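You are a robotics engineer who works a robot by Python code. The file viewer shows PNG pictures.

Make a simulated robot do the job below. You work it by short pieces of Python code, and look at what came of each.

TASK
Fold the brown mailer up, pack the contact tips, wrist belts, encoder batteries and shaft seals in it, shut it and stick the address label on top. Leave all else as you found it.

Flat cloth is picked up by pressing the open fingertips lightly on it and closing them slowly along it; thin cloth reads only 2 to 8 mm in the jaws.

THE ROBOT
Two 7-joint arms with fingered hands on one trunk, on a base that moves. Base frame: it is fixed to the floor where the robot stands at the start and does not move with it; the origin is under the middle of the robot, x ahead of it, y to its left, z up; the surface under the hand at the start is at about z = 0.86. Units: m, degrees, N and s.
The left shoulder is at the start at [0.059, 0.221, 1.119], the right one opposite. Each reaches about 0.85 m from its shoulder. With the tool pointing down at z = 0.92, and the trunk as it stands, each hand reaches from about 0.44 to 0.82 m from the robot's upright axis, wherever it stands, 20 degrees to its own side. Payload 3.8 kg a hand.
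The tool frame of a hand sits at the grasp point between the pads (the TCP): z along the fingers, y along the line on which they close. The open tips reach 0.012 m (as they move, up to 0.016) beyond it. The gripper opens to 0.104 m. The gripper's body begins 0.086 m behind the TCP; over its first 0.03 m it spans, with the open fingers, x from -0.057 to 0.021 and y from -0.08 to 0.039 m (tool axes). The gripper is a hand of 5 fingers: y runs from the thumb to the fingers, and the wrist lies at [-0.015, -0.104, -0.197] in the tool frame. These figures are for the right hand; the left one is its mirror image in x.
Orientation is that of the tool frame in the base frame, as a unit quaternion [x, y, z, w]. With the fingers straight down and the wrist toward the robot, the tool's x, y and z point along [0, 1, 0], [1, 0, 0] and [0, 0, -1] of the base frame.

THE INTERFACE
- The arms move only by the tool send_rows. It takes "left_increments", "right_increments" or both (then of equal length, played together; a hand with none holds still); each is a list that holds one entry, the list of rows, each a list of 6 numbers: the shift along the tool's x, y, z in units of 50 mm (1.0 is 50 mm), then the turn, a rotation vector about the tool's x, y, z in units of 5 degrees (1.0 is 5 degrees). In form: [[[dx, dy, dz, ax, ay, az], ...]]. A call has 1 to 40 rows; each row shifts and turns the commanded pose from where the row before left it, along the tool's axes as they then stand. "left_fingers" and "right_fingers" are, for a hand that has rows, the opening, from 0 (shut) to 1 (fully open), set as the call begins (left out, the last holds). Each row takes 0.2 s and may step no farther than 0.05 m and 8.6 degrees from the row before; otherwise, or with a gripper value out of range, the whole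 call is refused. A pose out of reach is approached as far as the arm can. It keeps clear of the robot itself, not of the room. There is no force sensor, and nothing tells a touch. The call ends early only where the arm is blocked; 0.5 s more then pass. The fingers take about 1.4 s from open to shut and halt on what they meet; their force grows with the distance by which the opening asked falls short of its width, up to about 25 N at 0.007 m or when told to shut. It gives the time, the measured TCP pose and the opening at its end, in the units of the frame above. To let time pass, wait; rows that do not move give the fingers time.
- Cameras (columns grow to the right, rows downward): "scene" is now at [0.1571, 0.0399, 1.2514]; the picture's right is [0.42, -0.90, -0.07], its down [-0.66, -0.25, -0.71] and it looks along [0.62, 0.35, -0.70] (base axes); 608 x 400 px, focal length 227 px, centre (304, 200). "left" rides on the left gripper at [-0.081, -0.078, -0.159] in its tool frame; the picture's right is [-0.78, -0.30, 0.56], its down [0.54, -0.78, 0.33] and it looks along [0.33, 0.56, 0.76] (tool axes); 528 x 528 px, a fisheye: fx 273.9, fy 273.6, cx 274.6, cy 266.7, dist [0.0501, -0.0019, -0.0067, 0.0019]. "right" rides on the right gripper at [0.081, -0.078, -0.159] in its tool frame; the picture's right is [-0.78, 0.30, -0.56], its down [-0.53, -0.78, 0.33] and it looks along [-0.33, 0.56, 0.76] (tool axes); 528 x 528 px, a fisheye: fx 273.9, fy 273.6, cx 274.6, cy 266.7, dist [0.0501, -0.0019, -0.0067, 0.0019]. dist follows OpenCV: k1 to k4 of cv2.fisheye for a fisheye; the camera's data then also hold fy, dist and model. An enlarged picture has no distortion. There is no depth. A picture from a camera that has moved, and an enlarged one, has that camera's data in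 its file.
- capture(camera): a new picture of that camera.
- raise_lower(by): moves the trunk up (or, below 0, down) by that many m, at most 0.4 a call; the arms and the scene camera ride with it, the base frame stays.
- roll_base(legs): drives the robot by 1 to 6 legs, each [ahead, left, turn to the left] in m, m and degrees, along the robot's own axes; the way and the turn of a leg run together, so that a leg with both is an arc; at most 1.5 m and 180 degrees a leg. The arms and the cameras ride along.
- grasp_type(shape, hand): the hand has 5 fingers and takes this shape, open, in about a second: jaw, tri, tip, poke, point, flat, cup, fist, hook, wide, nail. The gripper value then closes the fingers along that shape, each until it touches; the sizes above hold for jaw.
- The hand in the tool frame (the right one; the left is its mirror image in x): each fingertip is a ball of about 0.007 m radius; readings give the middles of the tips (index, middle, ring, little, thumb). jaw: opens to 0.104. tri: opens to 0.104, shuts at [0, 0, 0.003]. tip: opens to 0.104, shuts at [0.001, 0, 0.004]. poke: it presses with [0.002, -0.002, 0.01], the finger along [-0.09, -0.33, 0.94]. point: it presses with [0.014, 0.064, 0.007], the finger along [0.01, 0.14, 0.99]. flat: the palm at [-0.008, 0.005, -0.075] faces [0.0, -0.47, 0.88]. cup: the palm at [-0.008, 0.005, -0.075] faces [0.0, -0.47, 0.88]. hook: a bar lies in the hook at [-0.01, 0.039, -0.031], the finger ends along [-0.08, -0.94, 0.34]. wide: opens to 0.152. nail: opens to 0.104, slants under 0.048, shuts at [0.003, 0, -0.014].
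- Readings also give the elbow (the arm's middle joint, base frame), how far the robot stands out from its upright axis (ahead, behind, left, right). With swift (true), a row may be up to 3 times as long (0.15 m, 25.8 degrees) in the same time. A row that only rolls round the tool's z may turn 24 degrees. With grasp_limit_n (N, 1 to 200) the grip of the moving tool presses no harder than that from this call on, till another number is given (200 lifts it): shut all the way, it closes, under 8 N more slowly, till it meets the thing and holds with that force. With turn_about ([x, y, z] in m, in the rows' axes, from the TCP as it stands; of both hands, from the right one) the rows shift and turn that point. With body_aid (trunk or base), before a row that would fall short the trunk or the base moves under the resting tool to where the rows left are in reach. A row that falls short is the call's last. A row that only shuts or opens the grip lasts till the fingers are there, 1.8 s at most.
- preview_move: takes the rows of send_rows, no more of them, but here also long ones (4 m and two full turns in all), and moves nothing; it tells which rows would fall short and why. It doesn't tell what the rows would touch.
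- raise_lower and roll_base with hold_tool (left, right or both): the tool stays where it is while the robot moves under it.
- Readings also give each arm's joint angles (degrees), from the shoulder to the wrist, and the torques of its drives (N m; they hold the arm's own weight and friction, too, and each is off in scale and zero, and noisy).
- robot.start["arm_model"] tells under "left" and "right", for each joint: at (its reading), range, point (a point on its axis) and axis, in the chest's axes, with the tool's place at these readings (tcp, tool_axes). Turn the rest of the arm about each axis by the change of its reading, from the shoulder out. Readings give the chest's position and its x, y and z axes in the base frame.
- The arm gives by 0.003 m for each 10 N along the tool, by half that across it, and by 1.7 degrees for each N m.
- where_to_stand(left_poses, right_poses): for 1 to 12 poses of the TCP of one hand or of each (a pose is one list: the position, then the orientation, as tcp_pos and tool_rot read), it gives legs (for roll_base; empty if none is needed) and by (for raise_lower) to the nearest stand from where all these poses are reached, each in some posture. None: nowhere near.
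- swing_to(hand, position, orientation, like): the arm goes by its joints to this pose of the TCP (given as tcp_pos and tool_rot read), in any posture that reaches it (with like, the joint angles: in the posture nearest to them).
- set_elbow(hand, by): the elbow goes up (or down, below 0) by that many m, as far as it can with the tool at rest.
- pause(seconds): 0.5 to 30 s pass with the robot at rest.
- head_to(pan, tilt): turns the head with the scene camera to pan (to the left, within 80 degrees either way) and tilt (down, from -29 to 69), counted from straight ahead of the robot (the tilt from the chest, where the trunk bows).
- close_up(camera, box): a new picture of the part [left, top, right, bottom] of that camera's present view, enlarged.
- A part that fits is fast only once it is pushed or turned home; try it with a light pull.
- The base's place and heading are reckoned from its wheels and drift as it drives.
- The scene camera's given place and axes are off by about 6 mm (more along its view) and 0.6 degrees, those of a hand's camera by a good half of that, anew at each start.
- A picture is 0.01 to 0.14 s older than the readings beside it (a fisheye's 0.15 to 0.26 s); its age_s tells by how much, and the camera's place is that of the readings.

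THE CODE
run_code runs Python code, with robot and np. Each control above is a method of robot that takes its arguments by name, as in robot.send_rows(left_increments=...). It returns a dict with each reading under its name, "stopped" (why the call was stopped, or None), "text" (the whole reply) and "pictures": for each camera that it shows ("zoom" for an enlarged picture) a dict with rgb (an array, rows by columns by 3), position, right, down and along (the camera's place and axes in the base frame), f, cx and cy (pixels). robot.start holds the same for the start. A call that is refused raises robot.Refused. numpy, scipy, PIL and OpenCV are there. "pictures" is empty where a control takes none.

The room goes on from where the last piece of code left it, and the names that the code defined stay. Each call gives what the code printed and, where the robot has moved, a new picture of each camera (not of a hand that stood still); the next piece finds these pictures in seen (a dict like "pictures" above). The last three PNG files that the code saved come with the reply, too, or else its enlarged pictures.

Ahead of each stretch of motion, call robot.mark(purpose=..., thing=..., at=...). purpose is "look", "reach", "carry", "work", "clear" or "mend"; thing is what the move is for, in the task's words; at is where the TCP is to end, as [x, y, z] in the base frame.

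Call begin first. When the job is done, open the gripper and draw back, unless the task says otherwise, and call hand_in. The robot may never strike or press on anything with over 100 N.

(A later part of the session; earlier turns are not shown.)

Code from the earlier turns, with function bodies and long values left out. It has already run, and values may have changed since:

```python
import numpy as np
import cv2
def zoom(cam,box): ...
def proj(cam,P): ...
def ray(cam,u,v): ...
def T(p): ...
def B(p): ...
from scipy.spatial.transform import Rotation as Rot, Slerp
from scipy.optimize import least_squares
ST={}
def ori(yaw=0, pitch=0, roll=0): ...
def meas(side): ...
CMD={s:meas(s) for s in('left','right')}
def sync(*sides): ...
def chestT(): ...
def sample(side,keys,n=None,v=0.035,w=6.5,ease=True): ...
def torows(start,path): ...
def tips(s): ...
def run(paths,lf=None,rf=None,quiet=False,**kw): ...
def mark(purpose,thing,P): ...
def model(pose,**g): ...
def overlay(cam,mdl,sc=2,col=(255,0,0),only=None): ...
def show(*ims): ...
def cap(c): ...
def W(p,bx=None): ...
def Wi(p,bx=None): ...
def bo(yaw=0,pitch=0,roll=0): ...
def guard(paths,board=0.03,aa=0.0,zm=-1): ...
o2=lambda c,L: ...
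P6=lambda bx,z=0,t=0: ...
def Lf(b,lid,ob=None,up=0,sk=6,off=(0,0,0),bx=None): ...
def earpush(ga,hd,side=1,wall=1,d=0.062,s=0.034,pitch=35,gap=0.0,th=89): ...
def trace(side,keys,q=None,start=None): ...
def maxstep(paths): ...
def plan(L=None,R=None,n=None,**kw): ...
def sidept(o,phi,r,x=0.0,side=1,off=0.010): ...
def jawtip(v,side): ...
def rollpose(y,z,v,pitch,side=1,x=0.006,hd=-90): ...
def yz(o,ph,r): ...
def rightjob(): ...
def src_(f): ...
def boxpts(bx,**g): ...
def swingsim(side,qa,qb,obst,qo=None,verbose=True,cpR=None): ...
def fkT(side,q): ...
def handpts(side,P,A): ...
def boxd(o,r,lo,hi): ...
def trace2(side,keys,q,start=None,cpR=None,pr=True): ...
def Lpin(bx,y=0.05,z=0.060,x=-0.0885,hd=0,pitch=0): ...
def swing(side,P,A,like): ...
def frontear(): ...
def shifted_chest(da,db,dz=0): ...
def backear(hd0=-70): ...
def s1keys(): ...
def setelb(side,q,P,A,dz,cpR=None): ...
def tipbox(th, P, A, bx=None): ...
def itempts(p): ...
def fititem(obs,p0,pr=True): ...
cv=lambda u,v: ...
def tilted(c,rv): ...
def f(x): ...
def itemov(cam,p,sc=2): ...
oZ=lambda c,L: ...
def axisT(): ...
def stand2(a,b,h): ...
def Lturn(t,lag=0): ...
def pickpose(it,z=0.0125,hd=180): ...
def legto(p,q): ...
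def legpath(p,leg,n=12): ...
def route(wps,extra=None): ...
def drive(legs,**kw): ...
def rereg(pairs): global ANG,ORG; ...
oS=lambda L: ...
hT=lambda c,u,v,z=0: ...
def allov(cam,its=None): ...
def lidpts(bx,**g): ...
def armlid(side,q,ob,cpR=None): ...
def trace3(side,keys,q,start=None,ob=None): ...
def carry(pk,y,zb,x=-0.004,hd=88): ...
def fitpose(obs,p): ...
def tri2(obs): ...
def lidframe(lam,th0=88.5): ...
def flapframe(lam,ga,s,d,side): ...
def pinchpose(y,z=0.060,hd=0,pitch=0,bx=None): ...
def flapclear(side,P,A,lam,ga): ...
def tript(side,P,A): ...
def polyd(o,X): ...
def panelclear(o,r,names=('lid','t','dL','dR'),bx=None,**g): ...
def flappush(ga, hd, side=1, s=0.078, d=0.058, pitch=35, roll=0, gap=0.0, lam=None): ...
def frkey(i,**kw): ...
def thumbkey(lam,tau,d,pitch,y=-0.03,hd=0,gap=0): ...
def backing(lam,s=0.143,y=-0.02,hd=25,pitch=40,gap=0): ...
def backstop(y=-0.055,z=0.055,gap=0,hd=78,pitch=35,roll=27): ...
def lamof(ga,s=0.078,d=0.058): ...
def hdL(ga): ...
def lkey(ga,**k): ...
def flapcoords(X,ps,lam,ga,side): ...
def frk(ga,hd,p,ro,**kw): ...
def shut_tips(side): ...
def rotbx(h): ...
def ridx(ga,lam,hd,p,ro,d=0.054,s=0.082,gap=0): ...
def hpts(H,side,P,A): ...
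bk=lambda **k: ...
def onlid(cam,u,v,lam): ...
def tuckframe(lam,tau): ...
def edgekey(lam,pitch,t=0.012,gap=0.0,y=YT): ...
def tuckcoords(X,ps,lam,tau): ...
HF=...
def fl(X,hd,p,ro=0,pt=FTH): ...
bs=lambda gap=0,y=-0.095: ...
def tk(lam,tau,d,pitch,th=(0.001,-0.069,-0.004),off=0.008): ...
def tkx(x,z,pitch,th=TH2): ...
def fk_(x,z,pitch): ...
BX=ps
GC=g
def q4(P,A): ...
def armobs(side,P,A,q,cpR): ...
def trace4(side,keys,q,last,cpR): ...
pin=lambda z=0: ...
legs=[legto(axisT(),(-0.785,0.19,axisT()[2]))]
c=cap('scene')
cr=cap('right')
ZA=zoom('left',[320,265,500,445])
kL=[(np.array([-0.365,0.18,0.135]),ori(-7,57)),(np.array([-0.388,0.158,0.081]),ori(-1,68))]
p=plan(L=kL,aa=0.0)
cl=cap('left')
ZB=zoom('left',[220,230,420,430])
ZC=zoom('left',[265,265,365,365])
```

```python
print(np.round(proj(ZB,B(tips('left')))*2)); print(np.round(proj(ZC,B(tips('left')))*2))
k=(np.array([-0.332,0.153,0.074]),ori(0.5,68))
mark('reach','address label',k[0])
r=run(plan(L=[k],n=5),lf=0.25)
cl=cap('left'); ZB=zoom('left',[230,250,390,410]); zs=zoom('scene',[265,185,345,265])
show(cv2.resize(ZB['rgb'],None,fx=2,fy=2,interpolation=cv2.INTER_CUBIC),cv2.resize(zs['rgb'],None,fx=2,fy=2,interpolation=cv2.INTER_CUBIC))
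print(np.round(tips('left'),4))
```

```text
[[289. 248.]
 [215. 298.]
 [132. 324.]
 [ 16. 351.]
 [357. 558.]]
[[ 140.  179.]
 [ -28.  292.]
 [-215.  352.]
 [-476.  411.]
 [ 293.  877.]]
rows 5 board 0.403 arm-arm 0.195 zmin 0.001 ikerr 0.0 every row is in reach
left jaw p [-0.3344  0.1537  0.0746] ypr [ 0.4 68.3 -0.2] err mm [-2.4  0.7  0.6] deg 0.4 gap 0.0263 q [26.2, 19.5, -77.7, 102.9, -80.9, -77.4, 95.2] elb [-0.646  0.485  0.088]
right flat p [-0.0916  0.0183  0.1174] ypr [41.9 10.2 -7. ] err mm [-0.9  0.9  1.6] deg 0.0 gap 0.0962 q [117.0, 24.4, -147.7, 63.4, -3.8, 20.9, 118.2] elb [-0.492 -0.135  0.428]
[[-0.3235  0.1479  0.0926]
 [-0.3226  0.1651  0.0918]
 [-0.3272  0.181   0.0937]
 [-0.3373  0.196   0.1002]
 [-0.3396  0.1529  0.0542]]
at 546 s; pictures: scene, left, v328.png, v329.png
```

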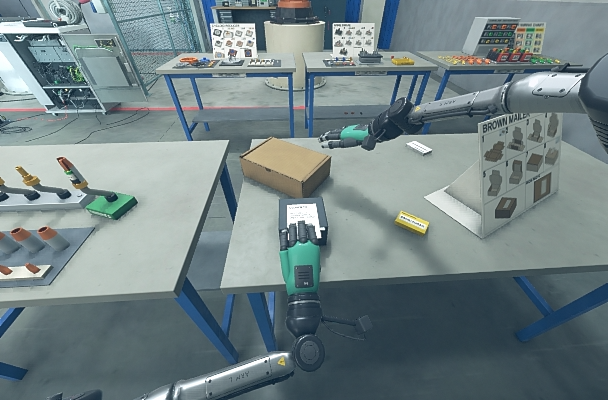

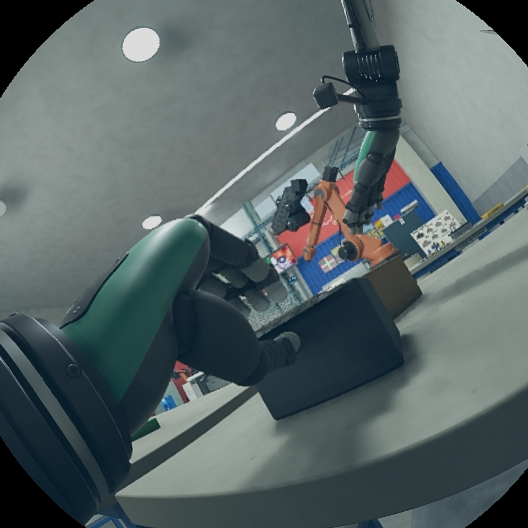

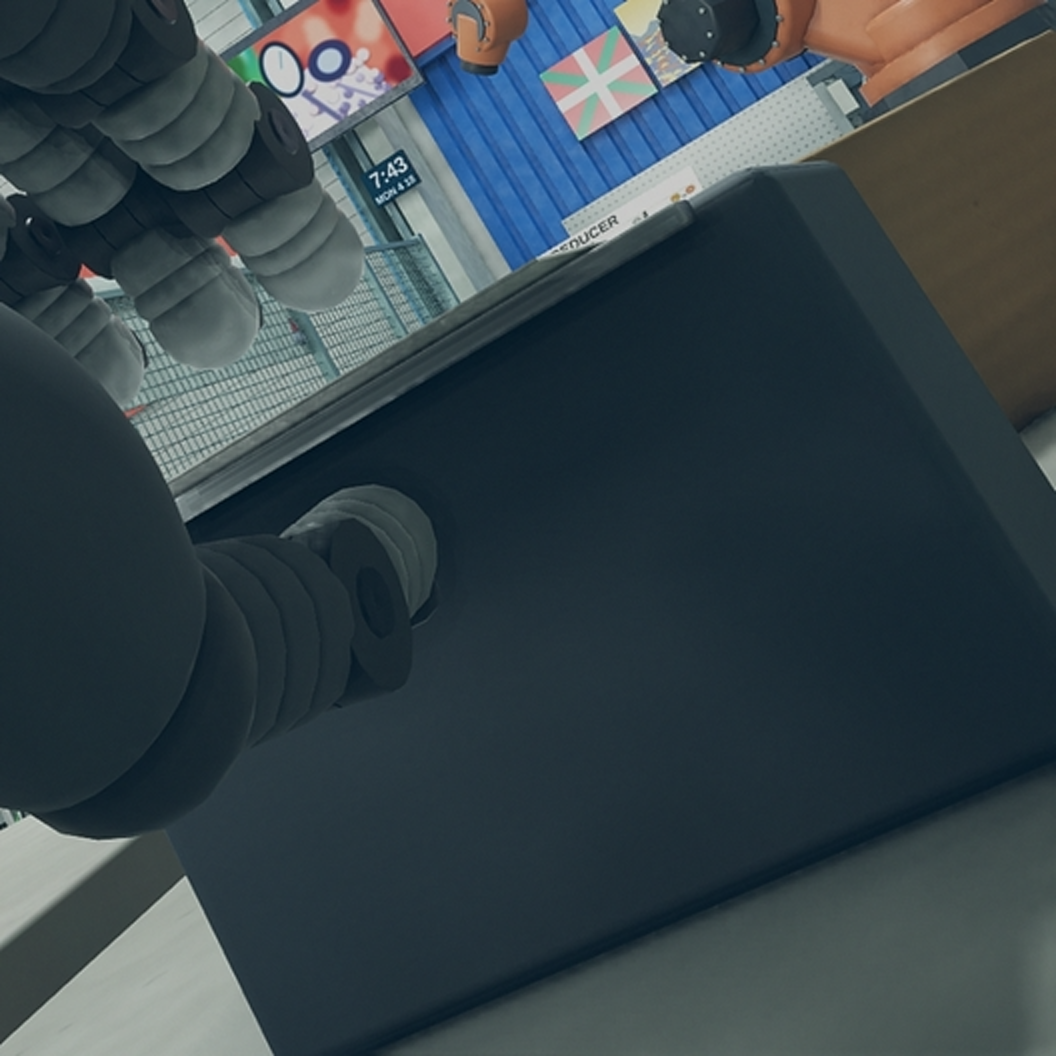

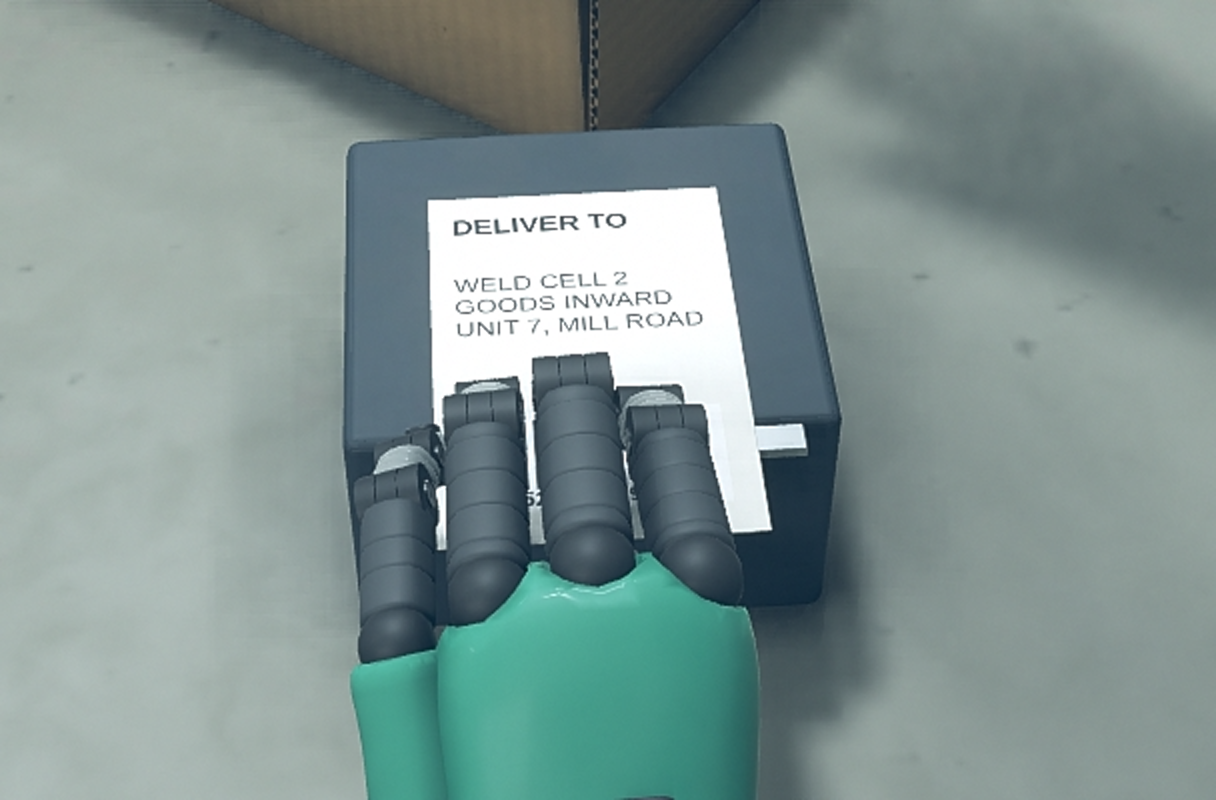

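```python
P,A=CMD['left']
mark('carry','address label',W([-0.051,-0.023,0.103]))
r=run({'left':[(P+[0.0015,0,-0.0005],A)]*5},lf=0.0,grasp_limit_n=12)
print(np.round(tips('left'),4))
ZB=zoom('left',[230,250,390,410]); zs0=zoom('scene',[265,185,345,265])
show(cv2.resize(ZB['rgb'],None,fx=2,fy=2,interpolation=cv2.INTER_CUBIC),cv2.resize(zs0['rgb'],None,fx=2,fy=2,interpolation=cv2.INTER_CUBIC))
```

```text
left jaw p [-0.3337  0.1537  0.0764] ypr [ 0.2 68.4 -0.1] err mm [-3.2  0.7  2.9] deg 0.5 gap 0.0 q [26.3, 19.5, -77.6, 102.8, -80.9, -77.2, 95.2] elb [-0.646  0.485  0.088]
right flat p [-0.0921  0.0184  0.1176] ypr [41.9 10.2 -7. ] err mm [-1.4  0.9  1.8] deg 0.0 gap 0.0962 q [117.0, 24.4, -147.7, 63.4, -3.8, 21.0, 118.2] elb [-0.492 -0.135  0.428]
[[-0.3272  0.148   0.0821]
 [-0.3266  0.165   0.0821]
 [-0.33    0.1802  0.0831]
 [-0.3432  0.1969  0.0855]
 [-0.3341  0.1532  0.0685]]
at 547 s; pictures: scene, left, v330.png, v331.png
```

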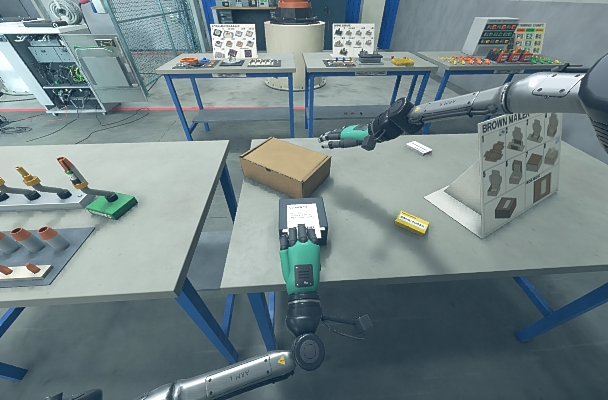

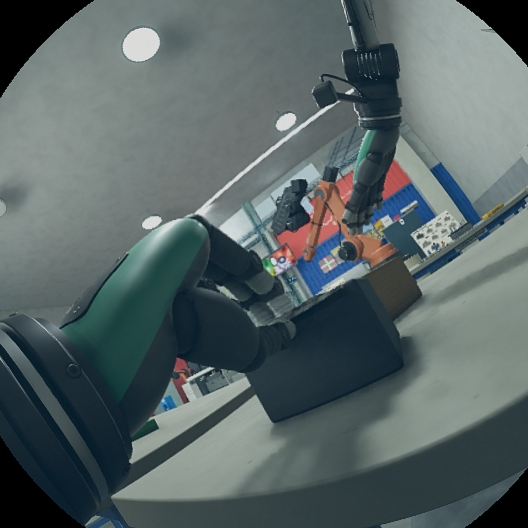

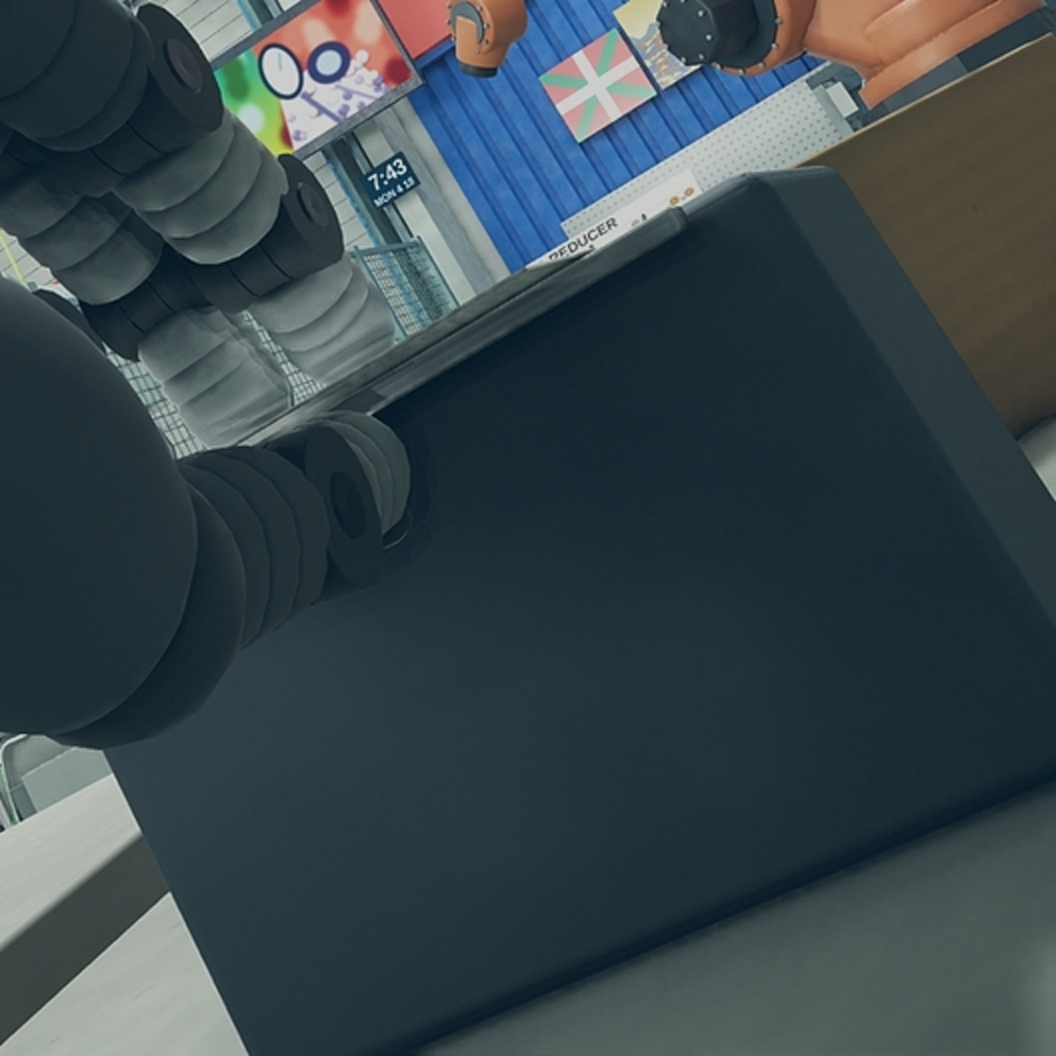

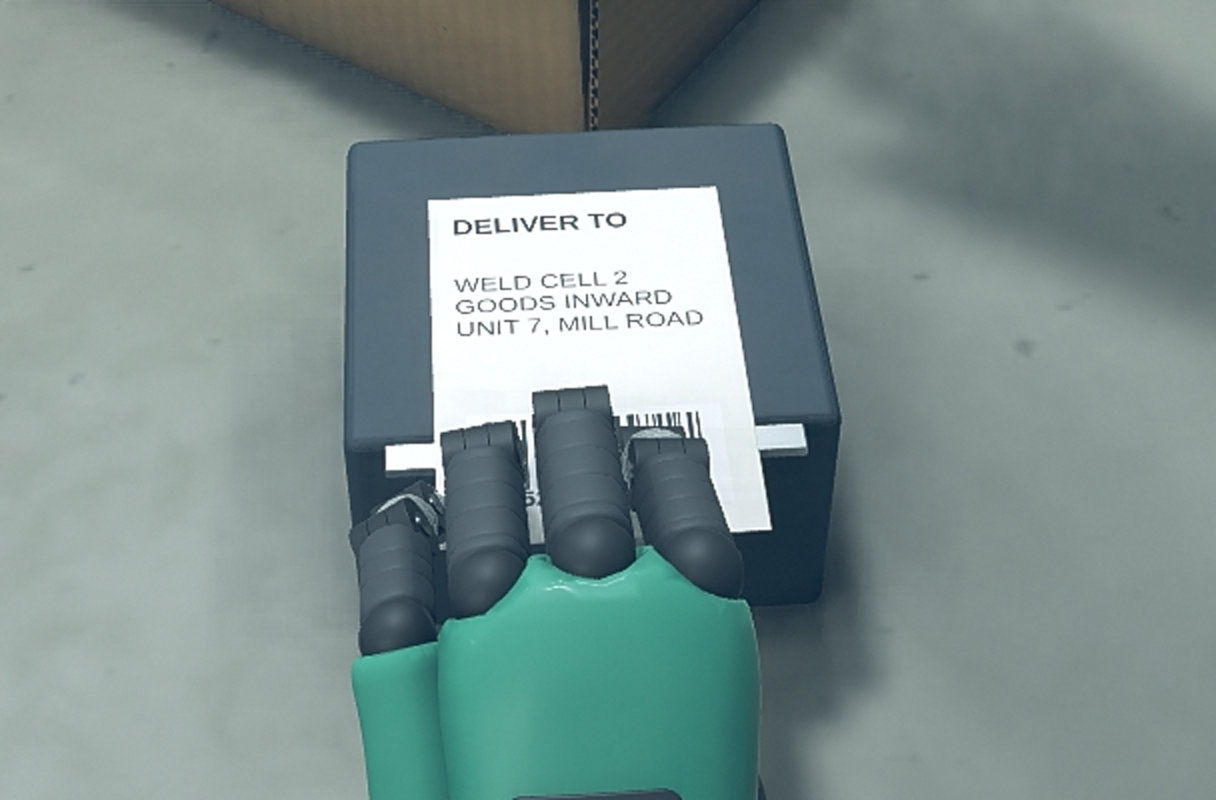

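```python
P,A=CMD['left']
pL=[(P+[-0.004*t,0,0.028*t],A) for t in(0.1,0.22,0.38,0.58,0.8,1)]
r=run(guard({'left':pL}))
print(np.round(tips('left'),4))
ZB=zoom('left',[230,230,430,430]); zs=zoom('scene',[265,175,345,255])
show(cv2.resize(ZB['rgb'],None,fx=2,fy=2,interpolation=cv2.INTER_CUBIC),cv2.resize(zs['rgb'],None,fx=2,fy=2,interpolation=cv2.INTER_CUBIC))
```

```text
rows 6 board 0.403 arm-arm 0.182 zmin 0.003 ikerr 0.0 every row is in reach
left jaw p [-0.3356  0.1516  0.1024] ypr [ 0.1 68.3 -0.2] err mm [-1.1 -1.4  0.9] deg 0.5 gap 0.0 q [27.3, 20.2, -77.3, 107.9, -78.5, -77.7, 90.4] elb [-0.641  0.487  0.086]
right flat p [-0.0919  0.0183  0.1174] ypr [41.9 10.2 -7. ] err mm [-1.1  0.8  1.6] deg 0.0 gap 0.0962 q [117.2, 24.5, -147.8, 63.5, -3.8, 21.0, 118.3] elb [-0.492 -0.135  0.428]
[[-0.3305  0.1462  0.107 ]
 [-0.3304  0.1615  0.1055]
 [-0.3347  0.1798  0.1061]
 [-0.3461  0.1939  0.1091]
 [-0.3361  0.1517  0.097 ]]
at 549 s; pictures: scene, left, v332.png, v333.png
```

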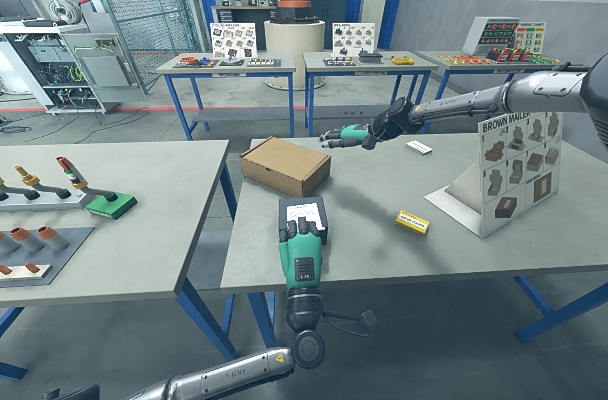

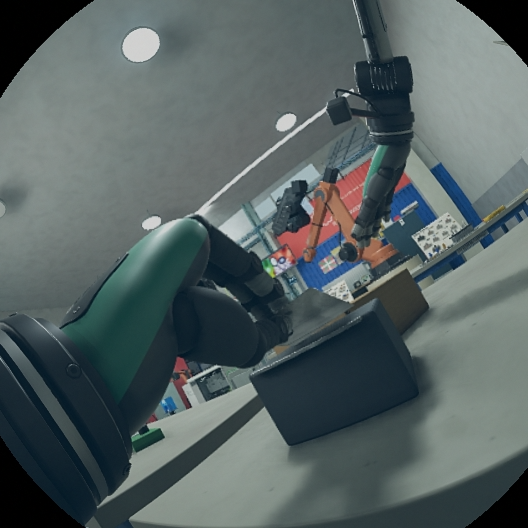

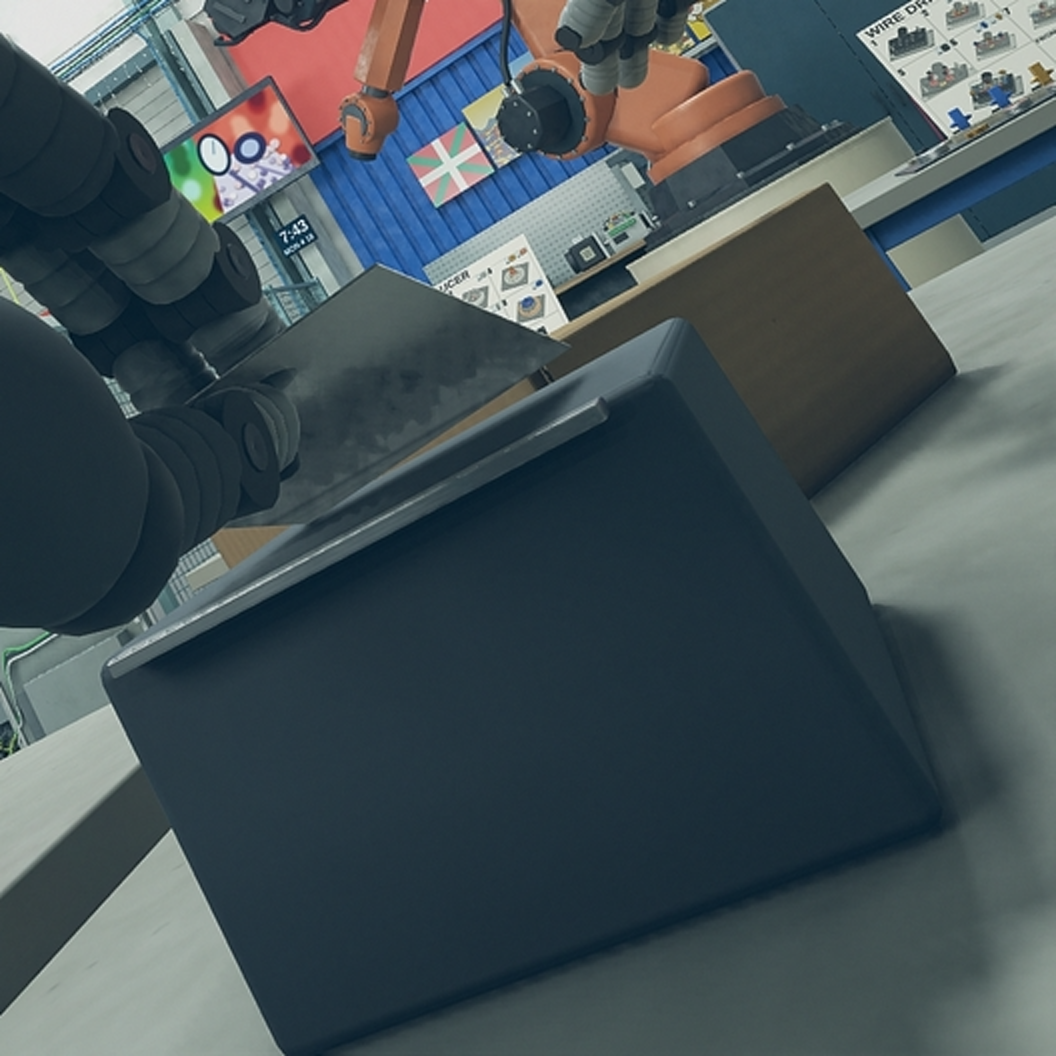

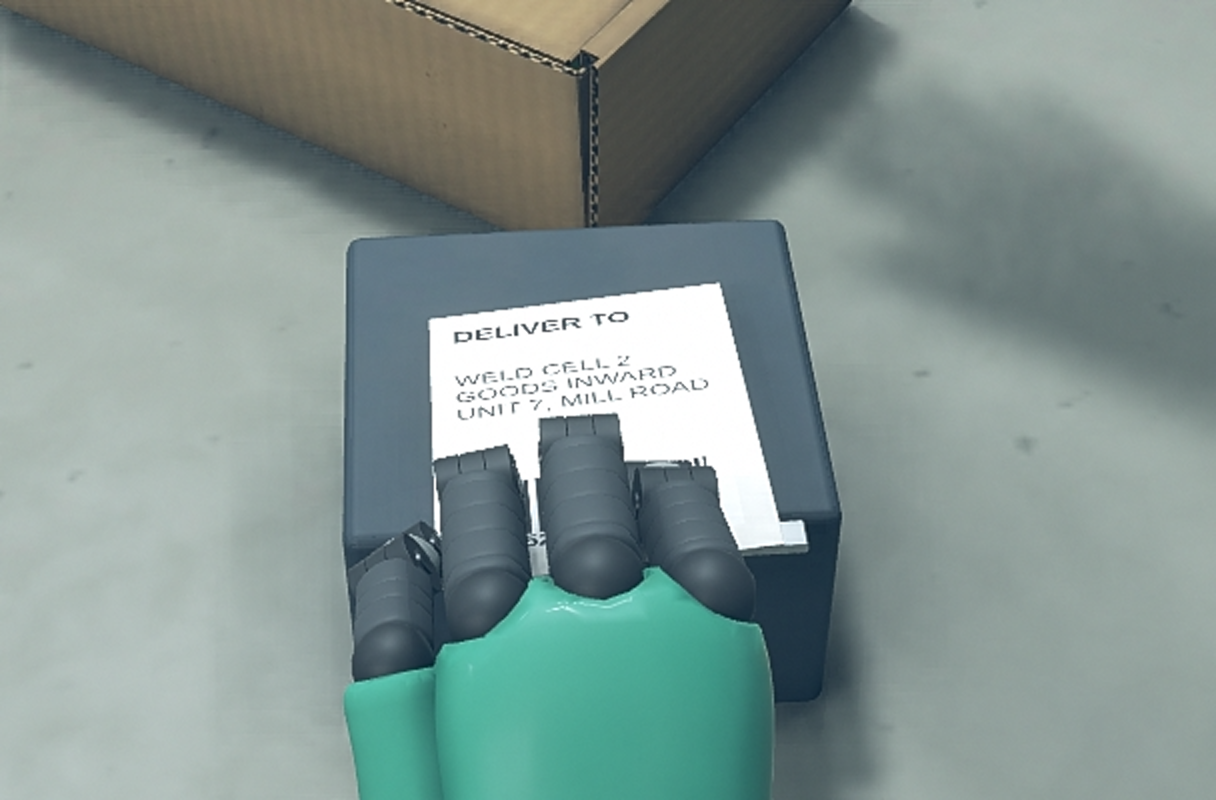

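```python
P,A=CMD['left']
kL=[(P+[0.002,0.002,0.045],ori(0,68)),(np.array([-0.23,0.19,0.172]),ori(-13,66)),(W([-0.075,-0.015,0.168]),bo(0,63))]
qq=trace4('left',kL,np.array(ST['left_joint angles']),CMD['left'],chestT())
p=plan(L=kL,n=16,aa=0.02)
print([round(float(np.min(np.linalg.norm(hpts(HF,'right',*CMD['right'])[0][:,None]-np.array([k[0]+k[1]@np.array([x,-0.02,0.105]) for x in(-0.04,0,0.04)])[None],axis=2))),3) for k in p['left'][-5:]])
```

```text
[-0.332  0.155  0.146] [29, 21, -75, 115, -74, -77, 83] 0 [-0.63  0.49  0.09] brd 0.408 (np.float64(0.087), np.float64(0.113))
[-0.23   0.19   0.172] [40, 33, -65, 112, -56, -53, 92] 0 [-0.6   0.55  0.14] brd 0.417 (np.float64(0.066), np.float64(0.11))
[-0.071  0.234  0.168] [78, 33, -95, 70, -90, -28, 171] 2 [-0.51  0.55  0.27] brd 0.451 (np.float64(0.071), np.float64(0.118))
rows 16 board 0.41 arm-arm 0.14 zmin 0.019 ikerr 0.0022 every row is in reach
[0.083, 0.079, 0.078, 0.079, 0.082]
at 549 s; pictures: scene
```

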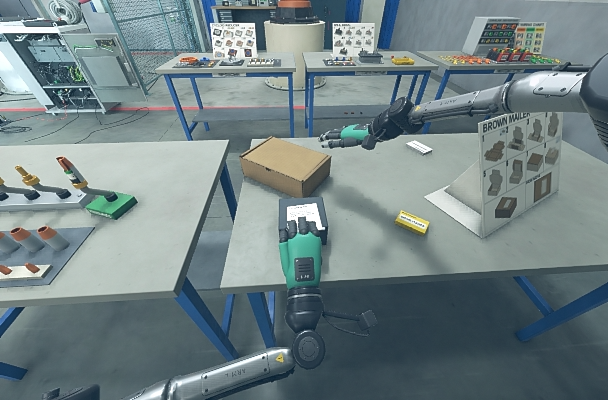

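```python
for nm,ks in dict(a=kL+[(W([-0.051,-0.023,0.103]),bo(0,57))],
                  b=[kL[0],(np.array([-0.24,0.185,0.175]),ori(-16,62)),(W([-0.085,-0.012,0.17]),bo(0,55)),(W([-0.051,-0.023,0.103]),bo(0,57))],
                  c=[kL[0],(np.array([-0.25,0.175,0.175]),ori(-25,60)),(W([-0.085,-0.012,0.17]),bo(0,56)),(W([-0.051,-0.023,0.103]),bo(0,58))]).items():
    print(nm); trace4('left',ks,np.array(ST['left_joint angles']),CMD['left'],chestT())
    pp=sample('left',ks,n=22); rr_=robot.preview_move(left_increments=[torows(CMD['left'],pp)]); print(rr_['text'][:500])
```

```text
a
[-0.332  0.155  0.146] [29, 21, -75, 115, -74, -77, 83] 0 [-0.63  0.49  0.09] brd 0.408 (np.float64(0.087), np.float64(0.113))
[-0.23   0.19   0.172] [40, 33, -65, 112, -56, -53, 92] 0 [-0.6   0.55  0.14] brd 0.417 (np.float64(0.066), np.float64(0.11))
[-0.071  0.234  0.168] [78, 33, -95, 70, -90, -28, 171] 2 [-0.51  0.55  0.27] brd 0.451 (np.float64(0.071), np.float64(0.118))
[-0.056  0.213  0.103] [75, 25, -97, 60, -90, -25, 171] 4 [-0.5   0.51  0.25] brd 0.491 (np.float64(0.019), np.float64(0.077))
every row is in reach
left fingertips at the last pose, as now bent (base frame): [[0.562, 0.43, 0.967], [0.566, 0.444, 0.966], [0.568, 0.462, 0.967], [0.561, 0.479, 0.973], [0.557, 0.436, 0.959]]
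b
[-0.332  0.155  0.146] [29, 21, -75, 115, -74, -77, 83] 0 [-0.63  0.49  0.09] brd 0.408 (np.float64(0.087), np.float64(0.113))
[-0.24   0.185  0.175] [41, 34, -64, 116, -48, -51, 87] 0 [-0.6   0.55  0.15] brd 0.419 (np.float64(0.079), np.float64(0.129))
[-0.077  0.242  0.17 ] [57, 30, -55, 74, -41, 5, 97] 0 [-0.54  0.54  0.2 ] brd 0.46 (np.float64(0.101), np.float64(0.149))
[-0.056  0.213  0.103] [48, 11, -34, 55, -45, 18, 75] 0 [-0.54  0.45  0.15] brd 0.501 (np.float64(0.023), np.float64(0.073))
every row is in reach
left fingertips at the last pose, as now bent (base frame): [[0.562, 0.43, 0.967], [0.567, 0.444, 0.966], [0.568, 0.463, 0.967], [0.561, 0.479, 0.973], [0.557, 0.437, 0.959]]
c
[-0.332  0.155  0.146] [29, 21, -75, 115, -74, -77, 83] 0 [-0.63  0.49  0.09] brd 0.408 (np.float64(0.087), np.float64(0.113))
[-0.25   0.175  0.175] [43, 39, -65, 118, -42, -42, 88] 0 [-0.6   0.58  0.16] brd 0.422 (np.float64(0.084), np.float64(0.136))
[-0.077  0.242  0.17 ] [55, 29, -51, 73, -45, 6, 97] 0 [-0.54  0.53  0.19] brd 0.466 (np.float64(0.098), np.float64(0.146))
[-0.056  0.213  0.103] [47, 9, -31, 54, -47, 20, 74] 0 [-0.54  0.44  0.15] brd 0.502 (np.float64(0.021), np.float64(0.069))
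every row is in reach
left fingertips at the last pose, as now bent (base frame): [[0.562, 0.43, 0.967], [0.567, 0.444, 0.966], [0.568, 0.463, 0.967], [0.561, 0.479, 0.973], [0.557, 0.437, 0.958]]
at 549 s; pictures: scene
```

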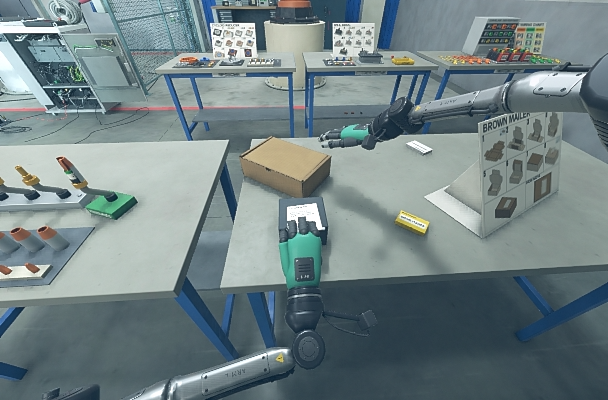

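```python
kL=[kL[0],(np.array([-0.25,0.175,0.18]),ori(-24,60)),(W([-0.075,-0.015,0.178]),bo(0,56))]
p=plan(L=kL,n=16,aa=0.02)
r=run(p)
print(np.round([Wi(x) for x in tips('left')],4))
cl=cap('left'); cr=cap('right'); ZB=zoom('left',[230,230,430,430]); zs=zoom('scene',[230,115,340,205]); zr=zoom('right',[100,20,330,250])
show(*[cv2.resize(z['rgb'],None,fx=2,fy=2,interpolation=cv2.INTER_CUBIC) for z in(ZB,zs,zr)])
```

```text
rows 16 board 0.41 arm-arm 0.137 zmin 0.02 ikerr 0.0 every row is in reach
left jaw p [-0.0718  0.2343  0.18  ] ypr [-36.7  56.   -0. ] err mm [-1.2  0.7  2. ] deg 0.1 gap 0.0 q [58.0, 28.6, -54.8, 71.8, -35.7, 4.8, 91.3] elb [-0.53   0.53   0.203]
right flat p [-0.0918  0.0185  0.1175] ypr [41.9 10.2 -7. ] err mm [-1.   1.   1.7] deg 0.0 gap 0.0962 q [116.9, 24.4, -147.7, 63.3, -3.8, 20.9, 118.2] elb [-0.492 -0.135  0.428]
[[-0.0707 -0.0211  0.1829]
 [-0.0706 -0.0054  0.1819]
 [-0.0746  0.0129  0.1835]
 [-0.085   0.0271  0.1889]
 [-0.0776 -0.0167  0.1744]]
at 552 s; pictures: scene, left, v334.png, v335.png, v336.png
```

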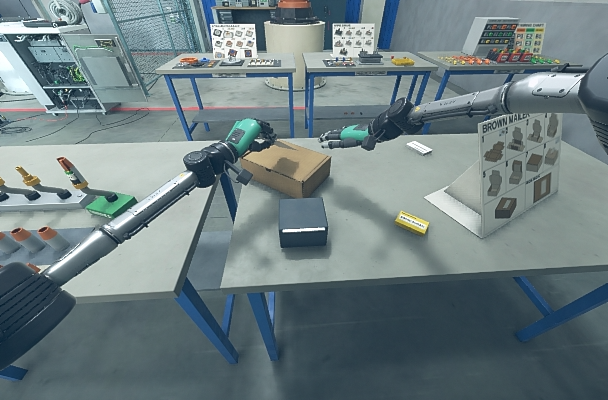

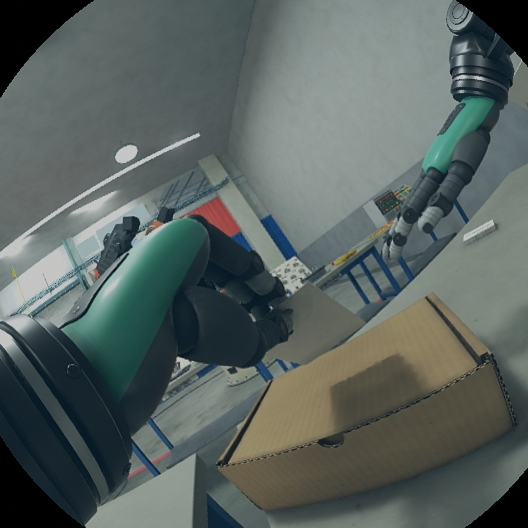

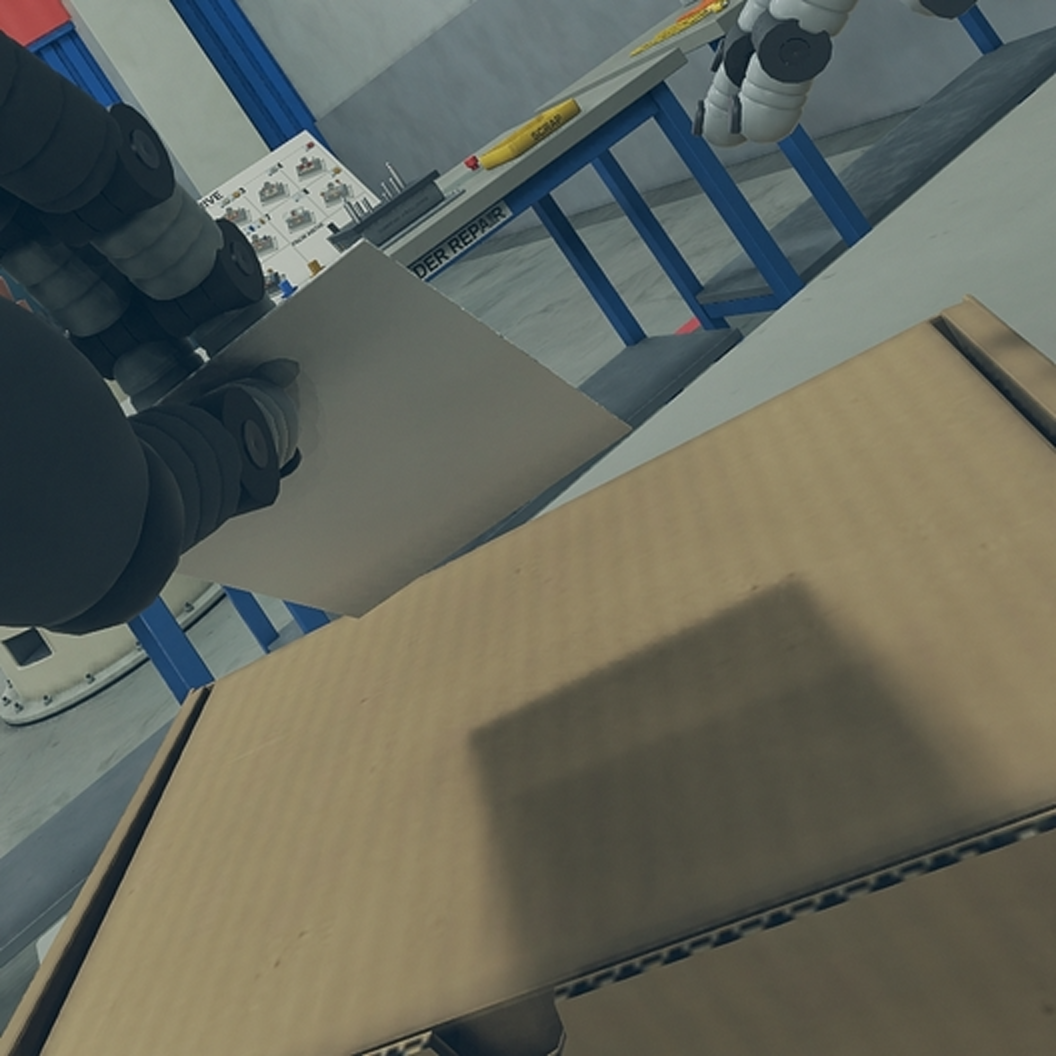

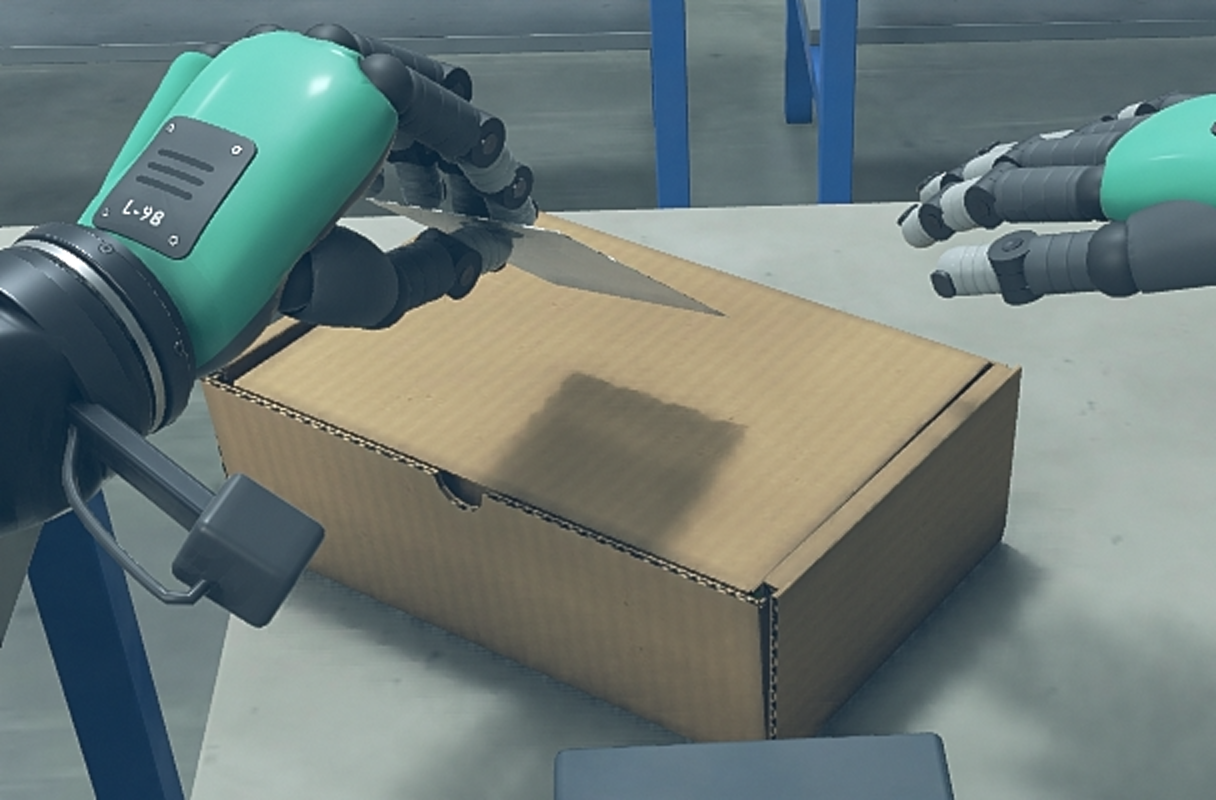

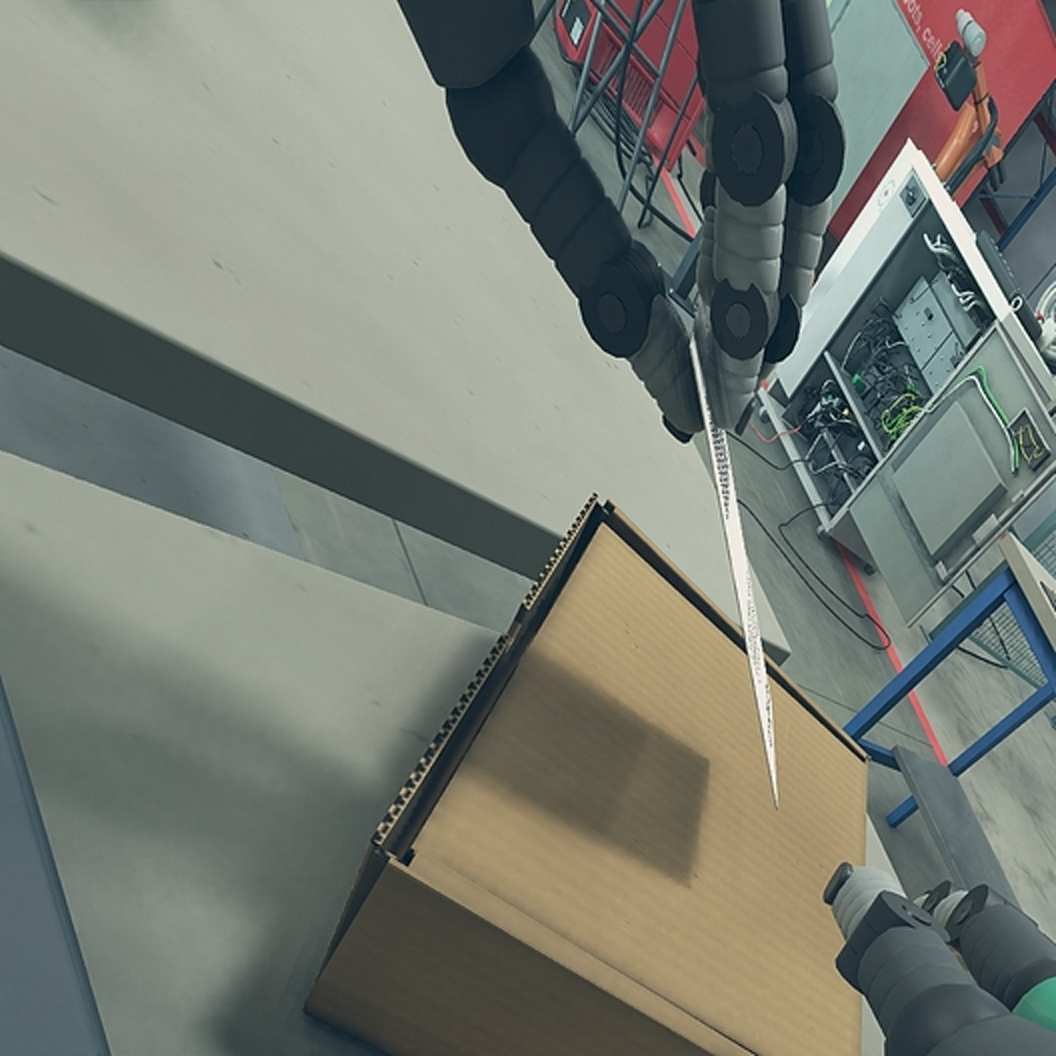

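```python
LC=dict(NL=(-0.057,0.038),NR=(-0.057,-0.038),FR=(0.057,-0.038),FL=(0.057,0.038))
def labpts(x): 
    R_=Rot.from_euler('ZYX',x[3:6],degrees=True).as_matrix(); return {k:W(np.array(x[:3])+R_@np.array([*v,0])) for k,v in LC.items()}
def fitlab(obs,x0):
    def f(x):
        L_=labpts(x); out=[]
        for cam,k,u,v,w in obs:
            X=B(L_[k])-cam['position']; d=ray(cam,u/2,v/2); d=d/np.linalg.norm(d); out.append((X-d*(X@d))*w)
        return np.concatenate(out)*1000
    s=least_squares(f,x0,x_scale=[.01,.01,.01,5,5,5]); print('label',np.round(s.x,4),'res',np.round(np.linalg.norm(s.fun.reshape(-1,3),axis=1),1))
    print({k:np.round(Wi(v),4).tolist() for k,v in labpts(s.x).items()}); return s.x
# lid outer corners seen by each camera, on the known top heights
for nm,cam,pts_ in(('left',ZB,[(970,297,0.084),(193,688,0.084)]),('right',zr,[(412,862,0.079),(603,522,0.079),(866,764,0.084),(375,845,0.0825),(596,495,0.0825)]),('scene',zs,[(757,590,0.079),(235,384,0.079),(988,363,0.084),(1021,368,0.084)])):
    print(nm,[np.round(Wi(hT(cam,u,v,z)),4).tolist() for u,v,z in pts_])
xl=fitlab([(ZB,'NR',364,240,1),(ZB,'FR',634,429,1),(ZB,'FL',359,617,1),(zr,'FR',777,808,1),(zs,'NL',368,199,.4),(zs,'NR',563,234,.4),(zs,'FR',726,316,.4),(zs,'FL',552,283,.4)],[-0.04,-0.015,0.15,0,38,0])
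print(Wi(meas('left')[0]))
```

```text
left [[0.0734, -0.1276, 0.084], [0.0741, 0.1217, 0.084]]
right [[-0.0768, -0.1216, 0.079], [-0.0777, 0.1198, 0.079], [0.0881, 0.1204, 0.084], [-0.0855, -0.1265, 0.0825], [-0.0851, 0.1271, 0.0825]]
scene [[-0.0845, -0.1196, 0.079], [-0.0874, 0.1106, 0.079], [0.0727, -0.1193, 0.084], [0.0764, -0.1312, 0.084]]
label [-0.0428 -0.0134  0.1484 -0.4817 37.8884 -9.1822] res [0.3 2.5 0.4 3.  0.3 0.9 1.9 0.9]
{'NL': [-0.0912, 0.0246, 0.1786], 'NR': [-0.0844, -0.0505, 0.1882], 'FR': [0.0056, -0.0513, 0.1182], 'FL': [-0.0013, 0.0238, 0.1086]}
[-0.0764 -0.0152  0.18  ]
at 552 s; pictures: none, as the robot has not moved
```

```python
YL=-0.021
kL=[(W([-0.045,YL+0.002,0.165]),bo(0,60,0)),(W([-0.027,YL,0.145]),bo(0.5,62,-2)),(W([-0.036,YL,0.120]),bo(0.5,61,-1)),(W([-0.040,YL,0.105]),bo(0.5,59.5,0))]
qq=trace4('left',kL,np.array(ST['left_joint angles']),CMD['left'],chestT())
print(np.round([Wi(x) for x in tips('right')],3))
print([ (np.round(k[0]+k[1]@np.array([-0.081,-0.078,-0.159]),3)).tolist() for k in kL])
p=plan(L=kL,n=12,aa=0.02)
```

```text
[-0.049  0.213  0.165] [53, 15, -40, 59, -39, 14, 78] 0 [-0.53  0.47  0.17] brd 0.493 (np.float64(0.071), np.float64(0.123))
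[-0.036  0.2    0.145] [52, 6, -30, 48, -38, 21, 67] 0 [-0.52  0.43  0.17] brd 0.482 (np.float64(0.045), np.float64(0.095))
[-0.043  0.206  0.12 ] [50, 6, -29, 48, -38, 22, 65] 0 [-0.53  0.43  0.16] brd 0.483 (np.float64(0.025), np.float64(0.074))
[-0.046  0.208  0.105] [50, 6, -30, 47, -39, 22, 64] 0 [-0.53  0.43  0.16] brd 0.492 (np.float64(0.015), np.float64(0.065))
[[ 0.038 -0.109  0.157]
 [ 0.062 -0.102  0.157]
 [ 0.081 -0.115  0.165]
 [ 0.097 -0.144  0.173]
 [ 0.    -0.143  0.169]]
[[-0.239, 0.253, 0.177], [-0.226, 0.239, 0.154], [-0.233, 0.244, 0.13], [-0.236, 0.247, 0.118]]
rows 12 board 0.482 arm-arm 0.167 zmin 0.065 ikerr 0.0001 every row is in reach
at 552 s; pictures: scene
```

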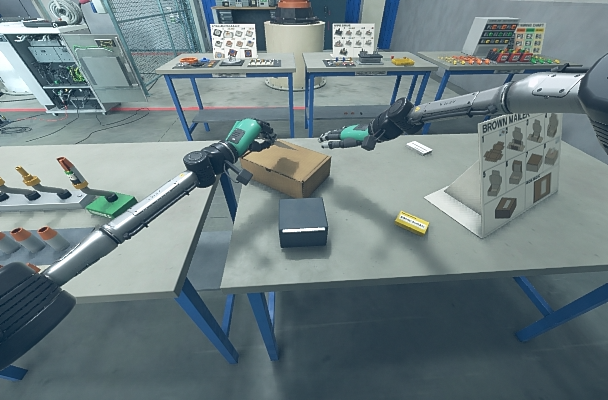

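```python
k3=(W([-0.033,YL,0.128]),bo(0.5,61.5,-1.5))
mark('carry','address label',kL[-1][0])
r=run(plan(L=kL[:2]+[k3],n=9,aa=0.02),grasp_limit_n=8)
print(np.round([Wi(x) for x in tips('left')],4))
ZB=zoom('left',[230,230,430,430]); zs=zoom('scene',[230,115,340,205]); zr=zoom('right',[100,60,330,290])
show(*[cv2.resize(z['rgb'],None,fx=2,fy=2,interpolation=cv2.INTER_CUBIC) for z in(ZB,zs,zr)])
```

```text
rows 9 board 0.482 arm-arm 0.167 zmin 0.08 ikerr 0.0001 every row is in reach
left jaw p [-0.0411  0.2034  0.1297] ypr [-36.3  61.7  -1.2] err mm [-0.7 -0.4  1.7] deg 0.4 gap 0.0 q [50.4, 6.4, -29.7, 48.6, -37.7, 21.5, 65.2] elb [-0.532  0.429  0.162]
right flat p [-0.0917  0.0183  0.1174] ypr [41.9 10.2 -7. ] err mm [-0.9  0.9  1.6] deg 0.0 gap 0.0962 q [116.9, 24.4, -147.7, 63.3, -3.8, 21.0, 118.2] elb [-0.492 -0.135  0.428]
[[-0.0264 -0.028   0.1336]
 [-0.0278 -0.0108  0.1328]
 [-0.0321  0.0065  0.1328]
 [-0.0431  0.0207  0.1368]
 [-0.0339 -0.0218  0.1235]]
at 555 s; pictures: scene, left, v337.png, v338.png, v339.png
```

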